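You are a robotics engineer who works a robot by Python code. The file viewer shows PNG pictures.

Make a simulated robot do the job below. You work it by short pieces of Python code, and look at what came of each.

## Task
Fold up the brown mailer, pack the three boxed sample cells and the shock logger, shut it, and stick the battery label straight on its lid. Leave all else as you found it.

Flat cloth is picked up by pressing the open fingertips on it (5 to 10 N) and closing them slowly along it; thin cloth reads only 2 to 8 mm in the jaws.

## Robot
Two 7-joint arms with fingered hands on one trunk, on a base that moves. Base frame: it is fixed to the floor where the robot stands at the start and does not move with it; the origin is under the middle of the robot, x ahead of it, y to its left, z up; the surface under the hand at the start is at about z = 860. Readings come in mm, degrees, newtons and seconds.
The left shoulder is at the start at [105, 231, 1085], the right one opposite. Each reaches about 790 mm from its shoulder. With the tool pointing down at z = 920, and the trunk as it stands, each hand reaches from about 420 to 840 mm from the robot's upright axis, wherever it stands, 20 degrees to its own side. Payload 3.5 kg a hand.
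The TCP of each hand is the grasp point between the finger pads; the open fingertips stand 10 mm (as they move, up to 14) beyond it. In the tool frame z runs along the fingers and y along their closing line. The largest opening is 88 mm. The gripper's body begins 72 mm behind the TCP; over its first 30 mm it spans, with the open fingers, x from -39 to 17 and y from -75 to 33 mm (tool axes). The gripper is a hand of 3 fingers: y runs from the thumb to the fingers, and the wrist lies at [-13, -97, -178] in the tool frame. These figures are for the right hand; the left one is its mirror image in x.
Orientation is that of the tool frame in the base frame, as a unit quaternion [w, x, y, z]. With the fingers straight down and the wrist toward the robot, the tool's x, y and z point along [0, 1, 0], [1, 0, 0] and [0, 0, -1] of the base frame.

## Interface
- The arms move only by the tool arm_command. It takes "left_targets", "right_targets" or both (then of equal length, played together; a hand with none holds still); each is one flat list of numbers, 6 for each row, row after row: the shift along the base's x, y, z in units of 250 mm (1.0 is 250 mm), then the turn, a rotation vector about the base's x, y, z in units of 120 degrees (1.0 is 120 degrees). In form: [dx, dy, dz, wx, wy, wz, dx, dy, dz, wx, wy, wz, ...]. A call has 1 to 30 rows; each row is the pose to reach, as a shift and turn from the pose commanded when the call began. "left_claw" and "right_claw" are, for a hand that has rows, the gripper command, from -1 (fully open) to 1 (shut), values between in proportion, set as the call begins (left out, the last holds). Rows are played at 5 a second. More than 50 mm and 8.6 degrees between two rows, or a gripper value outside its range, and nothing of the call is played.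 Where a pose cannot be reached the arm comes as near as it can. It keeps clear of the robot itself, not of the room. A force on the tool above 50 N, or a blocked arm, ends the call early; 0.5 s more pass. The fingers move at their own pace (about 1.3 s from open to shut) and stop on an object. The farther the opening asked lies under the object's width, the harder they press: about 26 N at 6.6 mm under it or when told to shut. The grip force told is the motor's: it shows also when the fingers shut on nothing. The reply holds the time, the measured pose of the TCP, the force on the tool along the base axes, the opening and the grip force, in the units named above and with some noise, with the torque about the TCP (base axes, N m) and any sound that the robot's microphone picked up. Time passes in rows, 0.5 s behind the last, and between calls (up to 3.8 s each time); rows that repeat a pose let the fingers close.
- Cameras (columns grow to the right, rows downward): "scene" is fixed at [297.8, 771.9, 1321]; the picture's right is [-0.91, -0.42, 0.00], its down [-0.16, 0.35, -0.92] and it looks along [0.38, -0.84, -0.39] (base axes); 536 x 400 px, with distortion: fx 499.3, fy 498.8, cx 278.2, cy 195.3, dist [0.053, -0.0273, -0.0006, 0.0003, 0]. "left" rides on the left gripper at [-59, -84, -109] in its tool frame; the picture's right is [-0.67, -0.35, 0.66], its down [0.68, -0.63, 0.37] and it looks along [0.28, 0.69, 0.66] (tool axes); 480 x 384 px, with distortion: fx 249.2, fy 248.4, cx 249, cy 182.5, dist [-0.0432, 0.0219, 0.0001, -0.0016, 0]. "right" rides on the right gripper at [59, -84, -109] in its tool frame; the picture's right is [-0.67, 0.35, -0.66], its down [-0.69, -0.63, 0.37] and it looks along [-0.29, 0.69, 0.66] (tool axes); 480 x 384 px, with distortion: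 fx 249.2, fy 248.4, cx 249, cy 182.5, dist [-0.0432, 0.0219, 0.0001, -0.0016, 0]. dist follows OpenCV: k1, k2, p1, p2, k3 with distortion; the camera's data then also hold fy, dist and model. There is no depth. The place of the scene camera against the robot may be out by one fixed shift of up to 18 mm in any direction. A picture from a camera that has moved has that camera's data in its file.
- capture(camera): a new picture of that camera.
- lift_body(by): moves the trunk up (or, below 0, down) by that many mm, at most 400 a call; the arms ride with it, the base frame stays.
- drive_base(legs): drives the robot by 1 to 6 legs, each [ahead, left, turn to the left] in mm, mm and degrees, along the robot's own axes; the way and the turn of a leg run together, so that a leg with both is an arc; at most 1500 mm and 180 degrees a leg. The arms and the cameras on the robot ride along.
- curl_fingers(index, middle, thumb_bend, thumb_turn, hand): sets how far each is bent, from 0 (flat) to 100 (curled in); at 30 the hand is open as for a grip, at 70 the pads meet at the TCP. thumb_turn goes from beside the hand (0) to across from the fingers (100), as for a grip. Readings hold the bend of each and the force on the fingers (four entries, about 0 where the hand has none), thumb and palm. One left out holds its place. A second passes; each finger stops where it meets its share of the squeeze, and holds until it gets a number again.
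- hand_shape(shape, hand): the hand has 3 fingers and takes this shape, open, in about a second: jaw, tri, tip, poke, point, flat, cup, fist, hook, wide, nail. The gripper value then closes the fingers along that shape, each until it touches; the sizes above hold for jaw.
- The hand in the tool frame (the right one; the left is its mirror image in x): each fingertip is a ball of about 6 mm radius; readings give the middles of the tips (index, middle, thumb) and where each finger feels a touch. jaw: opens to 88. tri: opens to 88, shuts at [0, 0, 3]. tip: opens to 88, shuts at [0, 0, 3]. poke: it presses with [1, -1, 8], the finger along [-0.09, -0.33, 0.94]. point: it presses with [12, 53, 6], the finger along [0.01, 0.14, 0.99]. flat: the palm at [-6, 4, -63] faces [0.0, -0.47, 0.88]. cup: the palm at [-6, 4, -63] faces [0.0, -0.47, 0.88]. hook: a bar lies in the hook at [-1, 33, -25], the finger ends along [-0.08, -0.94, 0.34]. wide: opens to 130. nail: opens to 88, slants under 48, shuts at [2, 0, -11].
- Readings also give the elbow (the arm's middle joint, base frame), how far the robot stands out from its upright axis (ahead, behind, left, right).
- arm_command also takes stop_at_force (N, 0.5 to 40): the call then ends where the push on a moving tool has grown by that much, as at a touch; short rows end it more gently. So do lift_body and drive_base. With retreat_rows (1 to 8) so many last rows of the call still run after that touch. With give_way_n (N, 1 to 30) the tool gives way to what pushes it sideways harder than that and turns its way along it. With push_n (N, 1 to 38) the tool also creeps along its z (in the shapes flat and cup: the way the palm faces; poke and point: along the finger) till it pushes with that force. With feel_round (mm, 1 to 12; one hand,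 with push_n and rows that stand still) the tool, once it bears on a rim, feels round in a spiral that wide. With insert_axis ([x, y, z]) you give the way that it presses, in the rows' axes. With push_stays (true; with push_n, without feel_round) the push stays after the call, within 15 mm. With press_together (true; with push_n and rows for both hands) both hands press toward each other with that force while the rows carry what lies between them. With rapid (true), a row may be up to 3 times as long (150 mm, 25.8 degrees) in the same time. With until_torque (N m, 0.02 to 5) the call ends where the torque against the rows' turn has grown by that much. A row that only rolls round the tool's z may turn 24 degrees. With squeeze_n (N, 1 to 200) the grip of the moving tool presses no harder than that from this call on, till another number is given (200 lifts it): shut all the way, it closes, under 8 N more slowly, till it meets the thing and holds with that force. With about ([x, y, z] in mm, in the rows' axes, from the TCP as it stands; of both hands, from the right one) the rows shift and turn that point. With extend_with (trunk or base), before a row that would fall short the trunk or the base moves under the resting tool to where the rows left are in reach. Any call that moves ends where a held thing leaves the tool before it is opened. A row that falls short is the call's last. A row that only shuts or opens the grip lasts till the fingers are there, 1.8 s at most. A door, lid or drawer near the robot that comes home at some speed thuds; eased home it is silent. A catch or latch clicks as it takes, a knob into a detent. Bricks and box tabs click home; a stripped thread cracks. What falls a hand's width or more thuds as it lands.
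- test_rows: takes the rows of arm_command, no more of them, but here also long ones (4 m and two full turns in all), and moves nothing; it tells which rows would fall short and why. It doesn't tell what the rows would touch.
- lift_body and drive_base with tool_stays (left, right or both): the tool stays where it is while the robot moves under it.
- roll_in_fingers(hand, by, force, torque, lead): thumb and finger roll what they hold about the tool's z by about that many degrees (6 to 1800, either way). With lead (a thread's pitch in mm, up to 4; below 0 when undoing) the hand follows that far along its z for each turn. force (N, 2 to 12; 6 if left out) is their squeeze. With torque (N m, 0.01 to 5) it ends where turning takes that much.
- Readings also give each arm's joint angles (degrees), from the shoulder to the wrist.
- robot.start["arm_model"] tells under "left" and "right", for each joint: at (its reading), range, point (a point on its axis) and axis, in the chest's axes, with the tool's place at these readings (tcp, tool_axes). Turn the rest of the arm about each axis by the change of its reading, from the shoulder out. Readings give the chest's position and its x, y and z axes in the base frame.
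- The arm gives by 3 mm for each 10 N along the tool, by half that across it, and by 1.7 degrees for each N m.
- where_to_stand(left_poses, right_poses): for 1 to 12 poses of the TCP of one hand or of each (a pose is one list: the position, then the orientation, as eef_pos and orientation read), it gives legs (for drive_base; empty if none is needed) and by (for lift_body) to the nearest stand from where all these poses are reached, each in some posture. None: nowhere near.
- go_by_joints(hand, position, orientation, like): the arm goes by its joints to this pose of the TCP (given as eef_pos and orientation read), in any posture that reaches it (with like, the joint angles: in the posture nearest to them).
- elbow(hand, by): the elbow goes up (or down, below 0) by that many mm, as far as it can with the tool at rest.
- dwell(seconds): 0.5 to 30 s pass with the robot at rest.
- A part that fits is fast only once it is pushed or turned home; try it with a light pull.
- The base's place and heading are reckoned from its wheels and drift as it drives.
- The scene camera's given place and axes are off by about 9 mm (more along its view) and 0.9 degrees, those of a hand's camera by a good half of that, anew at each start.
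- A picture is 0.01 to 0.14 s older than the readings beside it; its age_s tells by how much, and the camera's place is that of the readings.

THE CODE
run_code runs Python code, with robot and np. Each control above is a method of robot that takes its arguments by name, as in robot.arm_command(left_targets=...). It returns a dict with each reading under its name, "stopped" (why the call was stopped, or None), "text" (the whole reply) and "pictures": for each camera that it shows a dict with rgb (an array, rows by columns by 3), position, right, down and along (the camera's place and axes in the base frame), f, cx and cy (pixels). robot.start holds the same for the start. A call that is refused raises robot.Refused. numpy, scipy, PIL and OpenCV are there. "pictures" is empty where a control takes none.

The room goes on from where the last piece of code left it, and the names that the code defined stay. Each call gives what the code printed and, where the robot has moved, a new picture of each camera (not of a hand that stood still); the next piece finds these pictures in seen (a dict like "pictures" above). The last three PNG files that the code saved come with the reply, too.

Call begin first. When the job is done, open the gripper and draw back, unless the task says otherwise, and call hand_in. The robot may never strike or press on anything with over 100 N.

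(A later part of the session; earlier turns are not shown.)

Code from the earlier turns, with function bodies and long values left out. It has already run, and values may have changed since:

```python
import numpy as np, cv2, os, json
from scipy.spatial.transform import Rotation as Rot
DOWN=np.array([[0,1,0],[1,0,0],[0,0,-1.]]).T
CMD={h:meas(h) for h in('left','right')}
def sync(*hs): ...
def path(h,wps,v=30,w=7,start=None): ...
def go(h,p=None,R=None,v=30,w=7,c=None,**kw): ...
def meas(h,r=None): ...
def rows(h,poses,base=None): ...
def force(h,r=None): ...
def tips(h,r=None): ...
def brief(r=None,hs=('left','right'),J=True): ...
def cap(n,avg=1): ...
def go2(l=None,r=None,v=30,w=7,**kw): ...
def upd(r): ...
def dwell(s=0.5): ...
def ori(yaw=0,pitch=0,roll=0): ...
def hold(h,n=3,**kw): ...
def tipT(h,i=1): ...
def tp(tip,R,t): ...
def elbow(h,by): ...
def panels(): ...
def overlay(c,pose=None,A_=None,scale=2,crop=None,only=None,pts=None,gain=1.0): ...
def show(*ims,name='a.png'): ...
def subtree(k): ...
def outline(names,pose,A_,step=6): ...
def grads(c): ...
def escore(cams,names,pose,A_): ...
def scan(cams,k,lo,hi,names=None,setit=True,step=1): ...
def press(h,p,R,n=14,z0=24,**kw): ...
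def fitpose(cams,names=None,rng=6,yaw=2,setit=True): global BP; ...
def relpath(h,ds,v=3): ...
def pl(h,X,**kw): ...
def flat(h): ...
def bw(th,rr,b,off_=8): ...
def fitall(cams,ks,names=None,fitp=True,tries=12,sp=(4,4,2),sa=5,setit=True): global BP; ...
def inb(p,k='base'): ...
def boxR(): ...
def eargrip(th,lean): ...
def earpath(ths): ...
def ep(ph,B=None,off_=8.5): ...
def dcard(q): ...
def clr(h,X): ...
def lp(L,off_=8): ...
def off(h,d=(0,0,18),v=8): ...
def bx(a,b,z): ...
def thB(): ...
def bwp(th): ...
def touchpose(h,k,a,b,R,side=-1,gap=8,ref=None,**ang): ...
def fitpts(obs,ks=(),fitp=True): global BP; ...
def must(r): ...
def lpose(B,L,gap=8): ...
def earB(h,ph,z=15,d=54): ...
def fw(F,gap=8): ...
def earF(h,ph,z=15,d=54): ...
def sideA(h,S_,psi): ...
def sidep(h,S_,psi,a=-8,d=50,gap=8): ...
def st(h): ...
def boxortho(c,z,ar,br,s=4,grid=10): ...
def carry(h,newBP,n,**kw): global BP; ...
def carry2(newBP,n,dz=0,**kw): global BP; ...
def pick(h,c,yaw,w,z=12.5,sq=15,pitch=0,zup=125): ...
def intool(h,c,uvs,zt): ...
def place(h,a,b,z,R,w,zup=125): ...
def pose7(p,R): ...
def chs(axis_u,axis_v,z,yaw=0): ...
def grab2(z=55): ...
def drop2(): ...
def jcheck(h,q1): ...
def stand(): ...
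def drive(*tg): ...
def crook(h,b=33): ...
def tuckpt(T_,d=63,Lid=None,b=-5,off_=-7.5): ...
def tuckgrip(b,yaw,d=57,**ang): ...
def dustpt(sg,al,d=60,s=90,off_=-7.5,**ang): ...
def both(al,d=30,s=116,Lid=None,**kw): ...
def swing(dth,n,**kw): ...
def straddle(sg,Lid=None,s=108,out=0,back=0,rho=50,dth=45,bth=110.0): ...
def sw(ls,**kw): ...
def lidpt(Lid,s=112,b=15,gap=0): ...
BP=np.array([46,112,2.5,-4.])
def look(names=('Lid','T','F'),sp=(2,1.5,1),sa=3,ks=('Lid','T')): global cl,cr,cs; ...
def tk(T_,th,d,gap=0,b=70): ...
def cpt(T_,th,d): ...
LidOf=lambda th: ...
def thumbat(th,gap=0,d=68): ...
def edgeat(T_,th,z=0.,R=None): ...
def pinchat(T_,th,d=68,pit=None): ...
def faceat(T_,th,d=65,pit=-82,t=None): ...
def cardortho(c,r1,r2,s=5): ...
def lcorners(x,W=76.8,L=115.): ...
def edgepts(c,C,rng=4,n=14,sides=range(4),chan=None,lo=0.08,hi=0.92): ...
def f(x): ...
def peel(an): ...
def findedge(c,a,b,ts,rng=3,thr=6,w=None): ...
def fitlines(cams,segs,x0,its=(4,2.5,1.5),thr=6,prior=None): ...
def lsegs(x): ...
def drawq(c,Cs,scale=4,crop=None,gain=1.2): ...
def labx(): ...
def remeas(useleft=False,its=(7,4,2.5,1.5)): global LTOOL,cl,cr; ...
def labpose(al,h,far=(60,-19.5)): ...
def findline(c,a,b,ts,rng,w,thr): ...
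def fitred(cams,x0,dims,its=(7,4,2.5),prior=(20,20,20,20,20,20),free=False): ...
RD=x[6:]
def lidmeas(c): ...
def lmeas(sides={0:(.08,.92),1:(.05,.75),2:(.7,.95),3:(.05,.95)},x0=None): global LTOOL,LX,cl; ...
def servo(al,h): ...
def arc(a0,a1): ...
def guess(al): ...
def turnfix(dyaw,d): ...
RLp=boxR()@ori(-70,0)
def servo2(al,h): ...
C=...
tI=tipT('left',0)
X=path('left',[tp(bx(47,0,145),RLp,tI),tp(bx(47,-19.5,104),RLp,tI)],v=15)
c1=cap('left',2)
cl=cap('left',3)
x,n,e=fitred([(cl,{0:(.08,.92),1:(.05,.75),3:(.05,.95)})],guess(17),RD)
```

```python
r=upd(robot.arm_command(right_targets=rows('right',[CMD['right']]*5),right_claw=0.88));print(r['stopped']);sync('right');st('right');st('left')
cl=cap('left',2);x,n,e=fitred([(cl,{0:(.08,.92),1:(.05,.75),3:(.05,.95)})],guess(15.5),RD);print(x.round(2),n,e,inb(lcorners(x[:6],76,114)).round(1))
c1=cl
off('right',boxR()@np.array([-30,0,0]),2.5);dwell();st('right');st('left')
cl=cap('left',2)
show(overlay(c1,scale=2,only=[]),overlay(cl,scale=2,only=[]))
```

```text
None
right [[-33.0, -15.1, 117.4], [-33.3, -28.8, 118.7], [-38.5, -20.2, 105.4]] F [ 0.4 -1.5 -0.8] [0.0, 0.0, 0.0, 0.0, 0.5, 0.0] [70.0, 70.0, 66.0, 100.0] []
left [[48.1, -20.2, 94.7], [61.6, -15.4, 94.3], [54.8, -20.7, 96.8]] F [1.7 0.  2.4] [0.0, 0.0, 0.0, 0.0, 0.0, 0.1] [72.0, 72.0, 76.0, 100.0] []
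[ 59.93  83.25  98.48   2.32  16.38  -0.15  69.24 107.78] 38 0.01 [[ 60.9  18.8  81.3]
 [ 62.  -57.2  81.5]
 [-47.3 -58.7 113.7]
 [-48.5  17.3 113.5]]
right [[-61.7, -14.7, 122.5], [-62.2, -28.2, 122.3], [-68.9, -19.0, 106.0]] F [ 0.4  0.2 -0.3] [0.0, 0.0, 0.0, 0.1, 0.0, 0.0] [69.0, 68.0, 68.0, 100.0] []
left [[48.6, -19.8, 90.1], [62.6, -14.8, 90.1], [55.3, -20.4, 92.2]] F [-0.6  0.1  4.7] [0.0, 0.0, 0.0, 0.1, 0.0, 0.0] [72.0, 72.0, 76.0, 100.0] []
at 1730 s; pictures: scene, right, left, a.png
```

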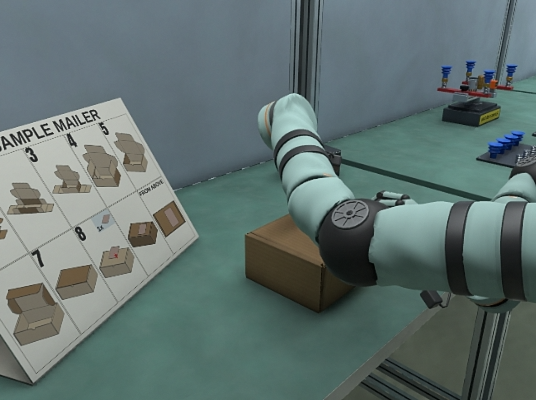

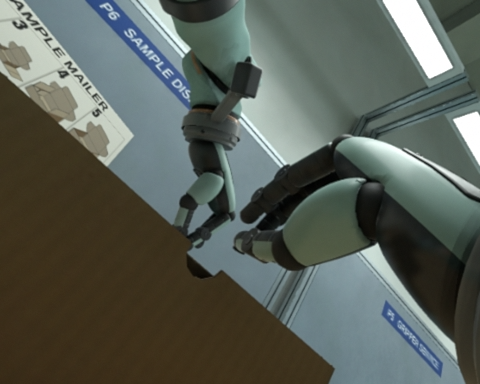

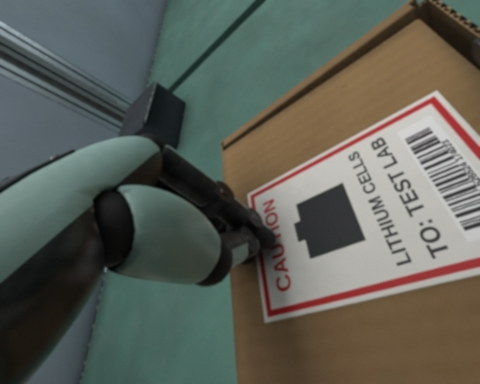

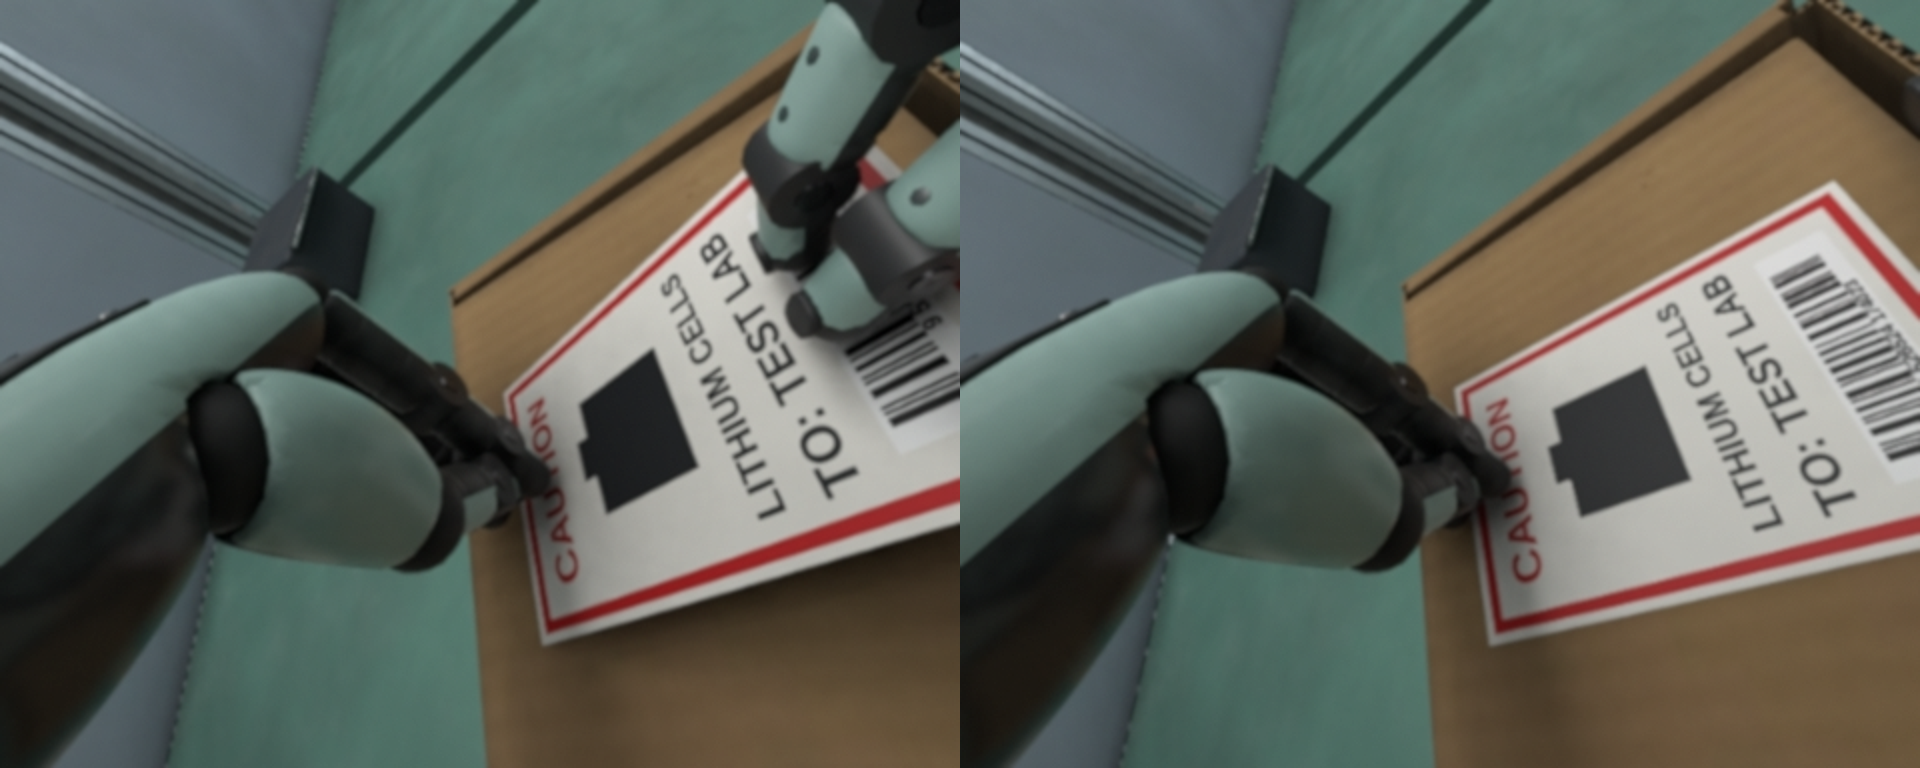

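```python
off('right',boxR()@np.array([-35,-15,30]),10)
go('right',[-40,-130,200],ori(20,-40),v=20,c=-1)
cl=cap('left',3);x,n,e=fitred([(cl,{0:(.08,.92),1:(.05,.75),2:(.05,.5),3:(.05,.95)})],guess(-1),RD);print(x.round(2),n,e,inb(lcorners(x[:6],76,114)).round(1))
def dab(a,b,n=8,R=RLp):
    z=89.5+(a-48)*0.03
    go('left',*tp(bx(a,b,z+9),R,np.array([0,0,3.])),v=15)
    r=go('left',*tp(bx(a,b,z-6),R,np.array([0,0,3.])),v=2,stop_at_force=3)
    r=hold('left',9,push_n=n);f=force('left');o=[l for l in r['text'].split('\n') if not l.startswith(('left','right','time','chest','robot','stands','trunk'))]
    print((a,b),inb(tips('left').mean(0)).round(1),f.round(1),o);off('left',(0,0,11),5)
off('left',(0,0,10),4)
dab(3,-19.5)
cl=cap('left',3);x,n,e=fitred([(cl,{0:(.08,.92),1:(.05,.75),2:(.05,.95),3:(.05,.95)})],guess(-1),RD);print(x.round(2),n,e,inb(lcorners(x[:6],76,114)).round(1))
```

```text
[ 58.47  83.13  80.75   1.87  -1.33  -0.43  69.24 107.78] 51 0.02 [[ 62.1  18.3  80.8]
 [ 62.5 -57.7  81.4]
 [-51.4 -58.4  78.7]
 [-51.9  17.6  78.1]]
STOPPED stopped in row 8 (left hand): the force on the tool changed by as much as was asked; the commanded pose now lies on the row's line, as far along as the tool got
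(3, -19.5) [  5.6 -19.   89.2] [-0.7 -0.   7.2] []
[ 58.11  82.75  79.72   1.8   -1.49  -0.17  69.24 107.78] 47 0.01 [[ 61.7  17.9  80.1]
 [ 62.1 -58.1  80.3]
 [-51.9 -58.7  77.3]
 [-52.2  17.3  77.1]]
at 1745 s; pictures: scene, right, left
```

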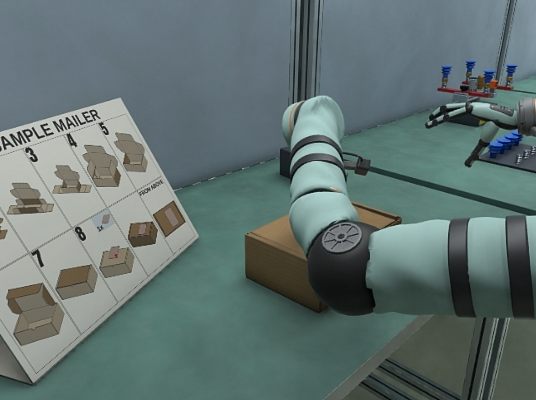

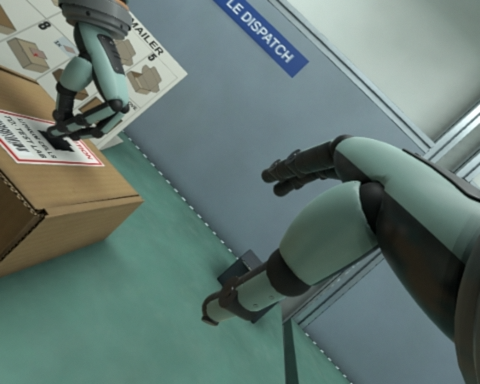

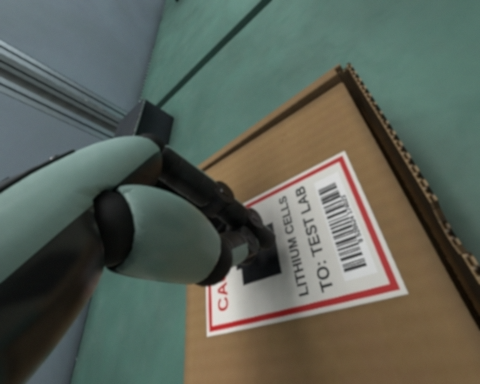

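```python
pts=[(48,-20),(48,8),(48,-48),(26,-36),(26,-4),(5,8),(5,-48),(-17,-36),(-17,-4),(-39,8),(-39,-20),(-39,-48)]
for a,b in pts: dab(a-2,b,10)
go('left',bx(20,70,215),ori(-60,5),v=20);dwell()
cl=cap('left',4);x,n,e=fitred([(cl,{i:(.06,.94) for i in range(4)})],guess(-1)+[2,0,0,0,0,0],RD);print(x.round(2),n,e,inb(lcorners(x[:6],76,114)).round(1));print(lidmeas(cl))
show(boxortho(cl,81,(-100,100),(-140,140),3.5,20))
```

```text
STOPPED stopped in row 8 (left hand): the force on the tool changed by as much as was asked; the commanded pose now lies on the row's line, as far along as the tool got
(46, -20) [ 47.9 -19.7  91. ] [-1.   0.3  9.2] []
STOPPED stopped in row 8 (left hand): the force on the tool changed by as much as was asked; the commanded pose now lies on the row's line, as far along as the tool got
(46, 8) [48.8  7.3 88.6] [ 1.7 -1.6  9.9] []
STOPPED stopped in row 7 (left hand): the force on the tool changed by as much as was asked; the commanded pose now lies on the row's line, as far along as the tool got
(46, -48) [ 47.8 -47.3  89.9] [ 1.9  0.  11.3] []
STOPPED stopped in row 7 (left hand): the force on the tool changed by as much as was asked; the commanded pose now lies on the row's line, as far along as the tool got
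(24, -36) [ 26.  -34.3  89.9] [0.4 0.6 9.9] []
STOPPED stopped in row 8 (left hand): the force on the tool changed by as much as was asked; the commanded pose now lies on the row's line, as far along as the tool got
(24, -4) [25.3 -4.1 89.9] [ 1.6 -0.2 11. ] []
STOPPED stopped in row 8 (left hand): the force on the tool changed by as much as was asked; the commanded pose now lies on the row's line, as far along as the tool got
(3, 8) [ 4.7  9.9 89. ] [-0.3  0.9 11.8] []
STOPPED stopped in row 8 (left hand): the force on the tool changed by as much as was asked; the commanded pose now lies on the row's line, as far along as the tool got
(3, -48) [  4.5 -48.4  89.3] [-0.3 -0.   8.7] []
STOPPED stopped in row 8 (left hand): the force on the tool changed by as much as was asked; the commanded pose now lies on the row's line, as far along as the tool got
(-19, -36) [-16.  -36.   87.8] [0.2 1.2 9.5] []
STOPPED stopped in row 8 (left hand): the force on the tool changed by as much as was asked; the commanded pose now lies on the row's line, as far along as the tool got
(-19, -4) [-19.5  -3.3  87.3] [ 1.2 -2.2  9.7] []
STOPPED stopped in row 8 (left hand): the force on the tool changed by as much as was asked; the commanded pose now lies on the row's line, as far along as the tool got
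(-41, 8) [-40.3  10.   86.4] [-1.2  0.2 10.2] []
STOPPED stopped in row 8 (left hand): the force on the tool changed by as much as was asked; the commanded pose now lies on the row's line, as far along as the tool got
(-41, -20) [-39.2 -20.3  85.9] [0.8 0.1 9.5] []
STOPPED stopped in row 8 (left hand): the force on the tool changed by as much as was asked; the commanded pose now lies on the row's line, as far along as the tool got
(-41, -48) [-38.6 -46.7  87.8] [-0.3 -0.2  9.7] []
[ 55.56  83.65  79.1    1.92  -1.61  -0.5   69.24 107.78] 64 0.02 [[ 59.1  19.   79.4]
 [ 59.7 -57.   80. ]
 [-54.3 -57.9  76.8]
 [-54.8  18.1  76.2]]
{'back': (np.float64(80.1), np.float64(0.03), 25), 'left': (np.float64(109.2), np.float64(0.05), 25), 'right': (np.float64(-108.8), np.float64(-0.66), 25)}
at 1823 s; pictures: scene, left, a.png
```

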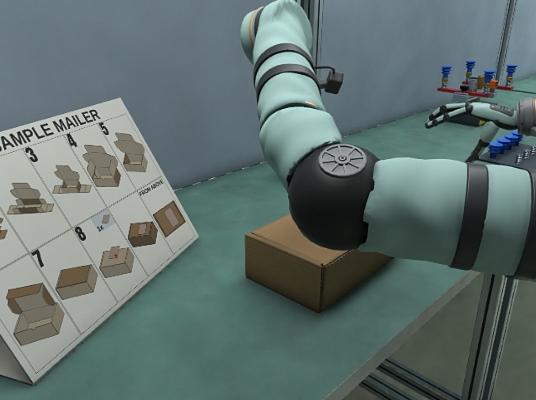

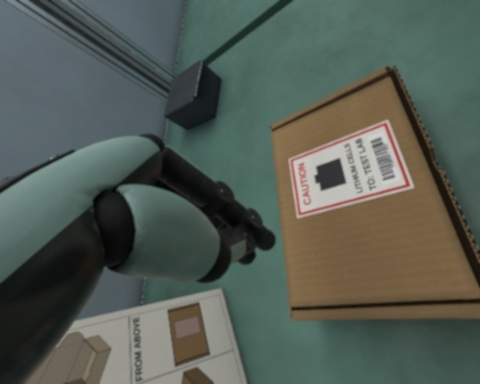

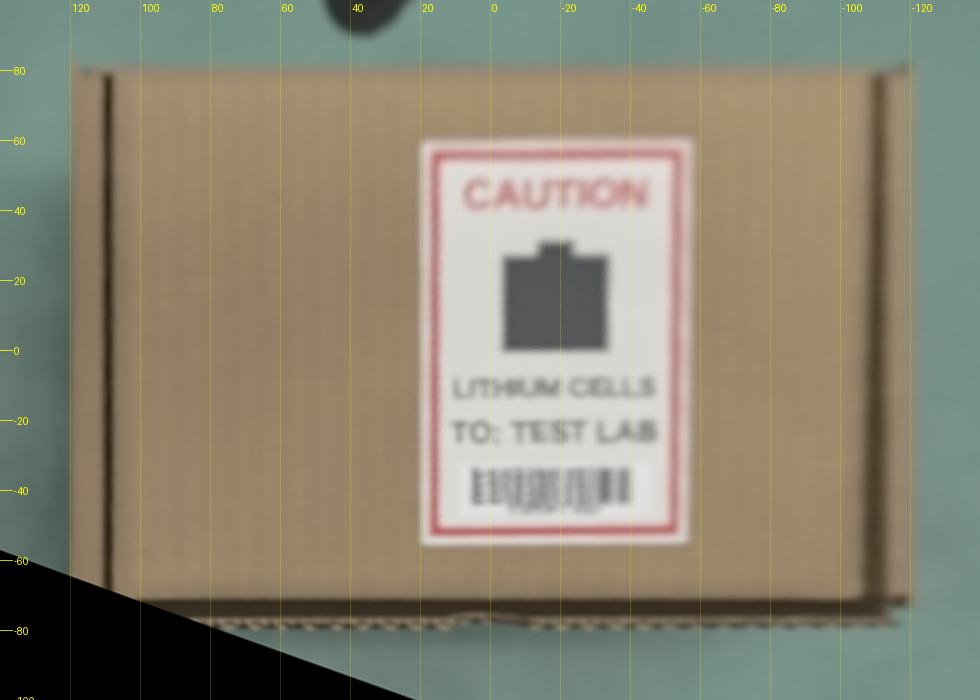

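```python
t0=np.array([0,0,3.])
go('left',*tp(bx(3,-8,100),RLp,t0),v=18);dwell()
go('left',*tp(bx(3,-8,82),RLp,t0),v=2,stop_at_force=3)
hold('left',6,push_n=3);p0,R0=CMD['left']
X=path('left',[(p0+boxR()@[0,-16,0],R0)],v=1.5)
r=pl('left',X,push_n=3);st('left')
off('left',(0,0,14),5)
go('left',bx(20,70,215),ori(-60,5),v=20);dwell()
cl=cap('left',4);x,n,e=fitred([(cl,{i:(.06,.94) for i in range(4)})],guess(-1)+[0,0,0,0,0,0],RD);print(x.round(2),n,e,inb(lcorners(x[:6],76,114)).round(1));print(lidmeas(cl))
show(boxortho(cl,81,(-100,100),(-140,140),3.5,20))
```

```text
STOPPED stopped in row 9 (left hand): the force on the tool changed by as much as was asked; the commanded pose now lies on the row's line, as far along as the tool got
left [[-3.8, -22.1, 87.0], [12.3, -18.5, 87.3], [5.5, -27.8, 89.6]] F [0.9 1.3 3.3] [0.0, 0.0, 0.1, 0.1, 0.0, 0.0] [72.0, 73.0, 76.0, 100.0] []
[ 56.82  82.93  78.67   1.9   -1.63  -0.66  69.24 107.78] 64 0.01 [[ 60.4  18.2  78.9]
 [ 60.9 -57.8  79.7]
 [-53.1 -58.6  76.5]
 [-53.6  17.4  75.6]]
{'back': (np.float64(81.2), np.float64(0.04), 25), 'left': (np.float64(108.4), np.float64(0.04), 25), 'right': (np.float64(-109.4), np.float64(-0.69), 25)}
at 1838 s; pictures: scene, a.png
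```

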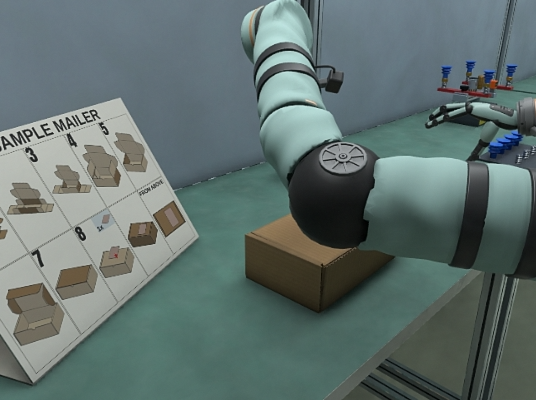

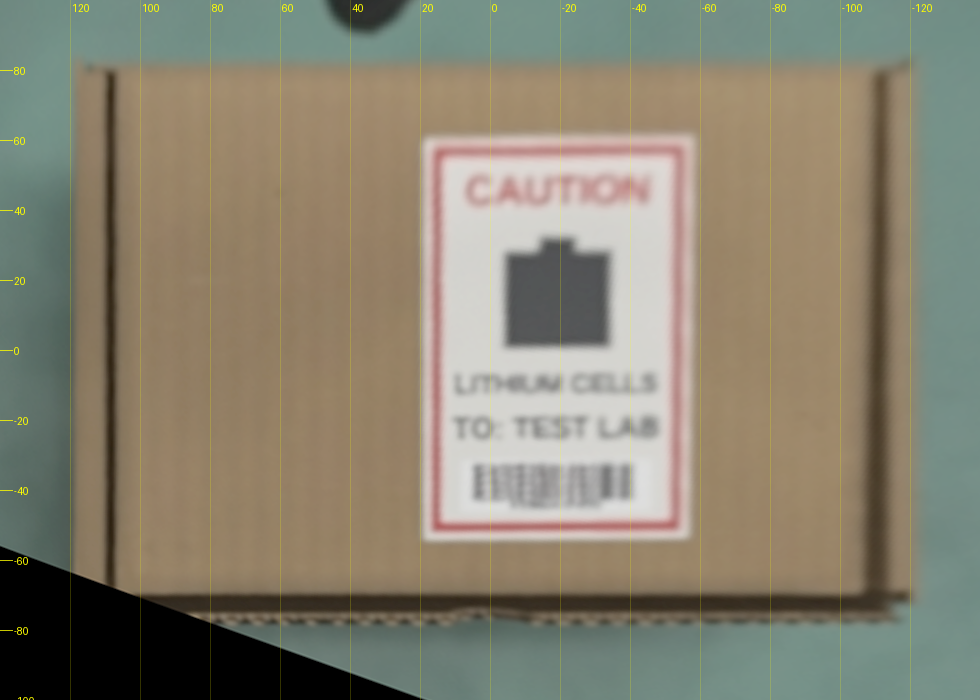

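```python
go2(([-20,260,230],ori(-35,-30)),([-40,-100,230],ori(30,-35)),v=20,lc=-1,rc=-1)
drive((-680,20,0));elbow('left',-120);sync();dwell(25)
cs=cap('scene',4);cl=cap('left',3);cr=cap('right',3);brief()
show(overlay(cs,scale=2.5,only=[]),name='a.png');show(overlay(cl,scale=1.8,only=[]),overlay(cr,scale=1.8,only=[]),name='b.png')
s0=robot.start['pictures']['scene']['rgb'];show(cv2.resize(s0,None,fx=2,fy=2,interpolation=cv2.INTER_CUBIC),name='c.png')
```

```text
None (array([-680.81667136,   17.93878469]), -0.6000000000000014)
elbow left [-483.  496.  141.] [ 33.  57.   9. 125.  94. -80.  30.]
t 1870.3 stopped: None
  left [-179.3  258.9  230.4] F [0.3 0.3 0.3] open 79.1 ff [0.0, 0.0, 0.0, 0.0, 0.0, 0.0] J [33, 57, 9, 125, 93, -80, 30]
  right [-198.5 -103.6  230.4] F [0.7 0.5 0.6] open 79.8 ff [0.1, 0.0, 0.0, 0.0, 0.1, 0.1] J [49, 59, -19, 138, 63, -78, 67]
  >> taken
at 1871 s; pictures: scene, right, left, a.png, b.png, c.png
```

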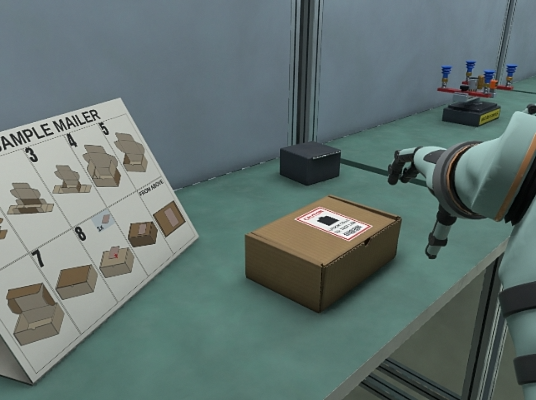

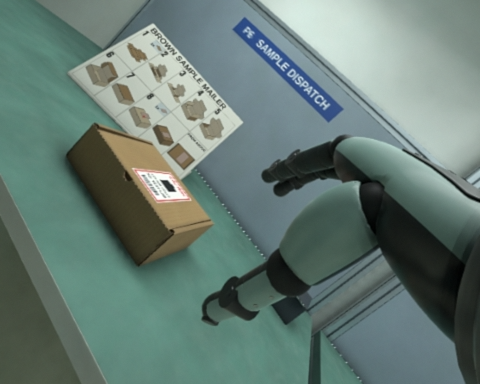

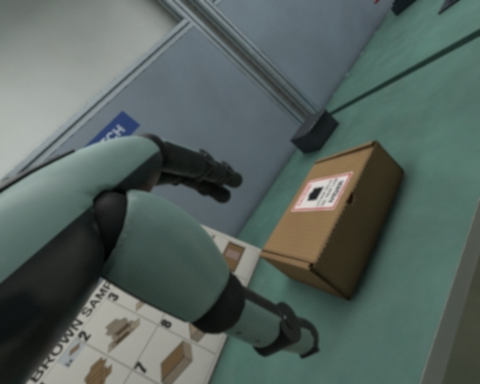

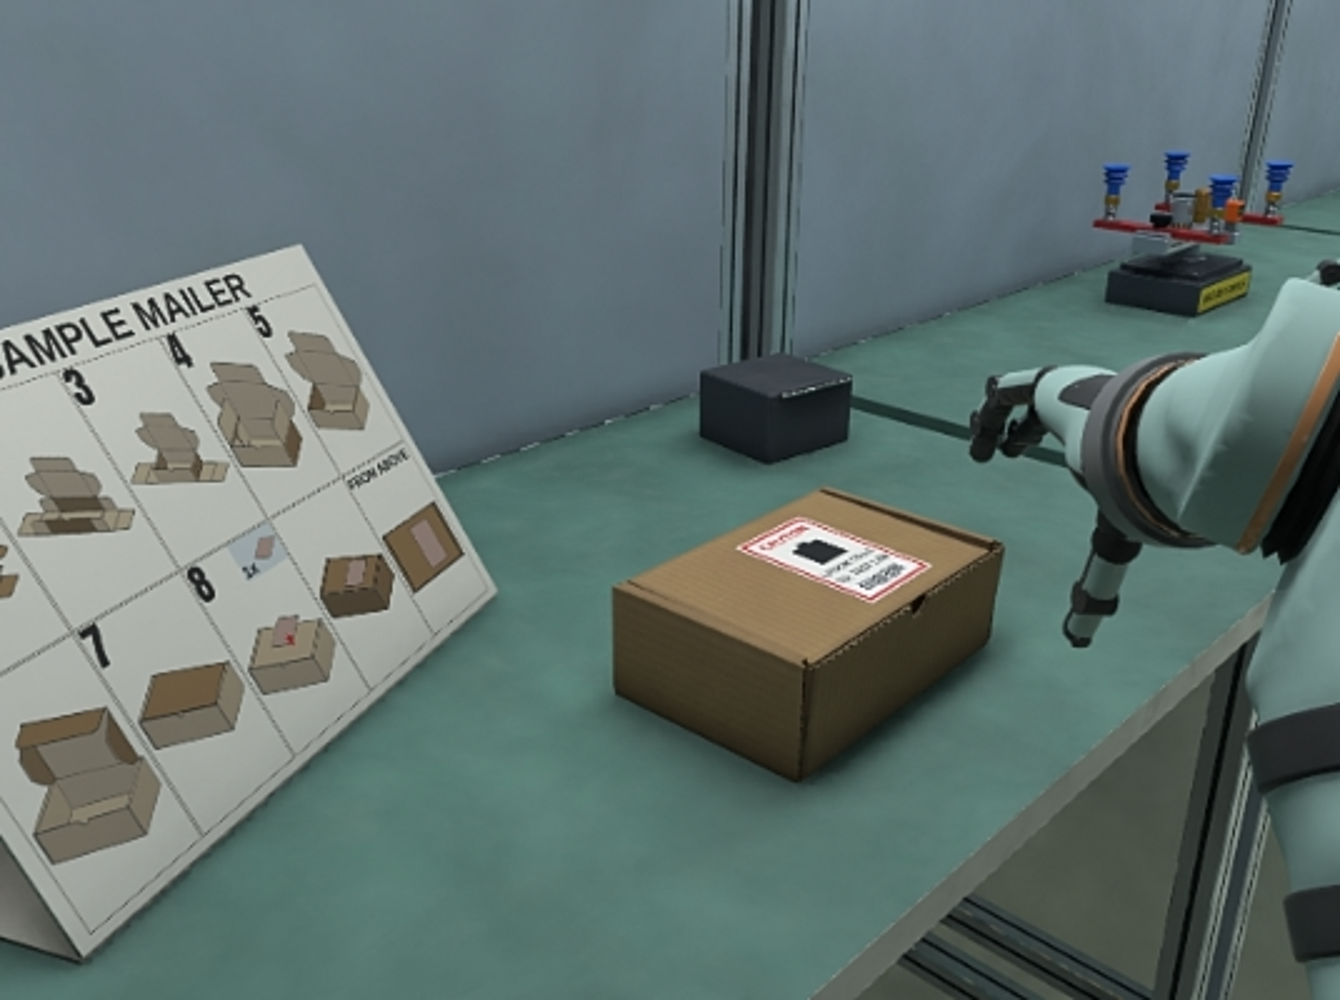

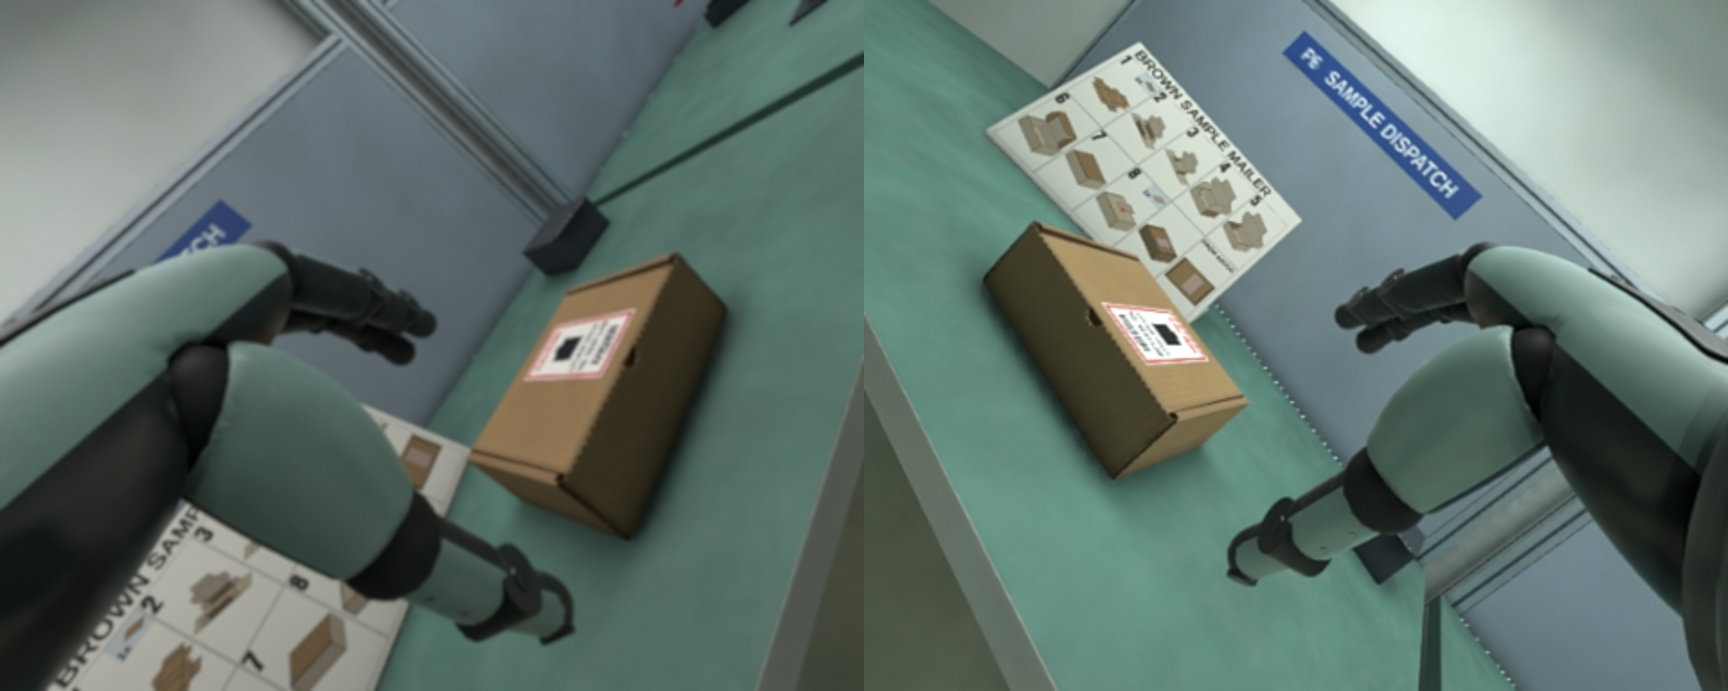

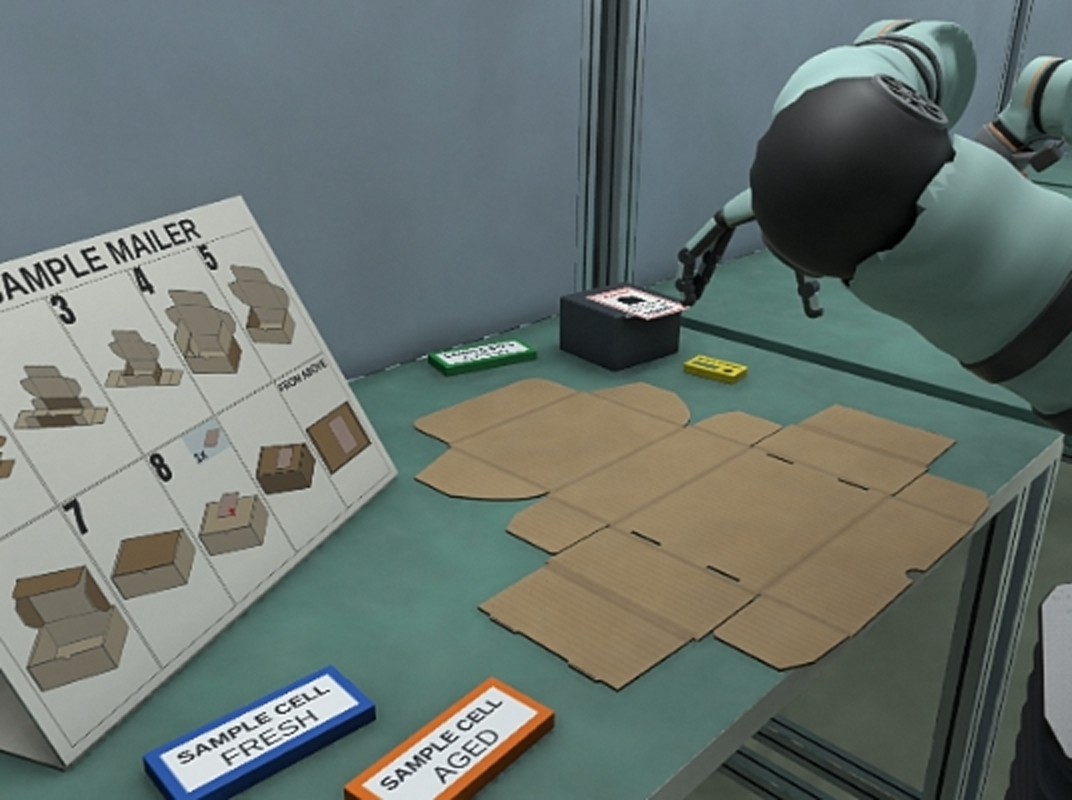

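Request:
hand_in()

```text
Handed in.
```

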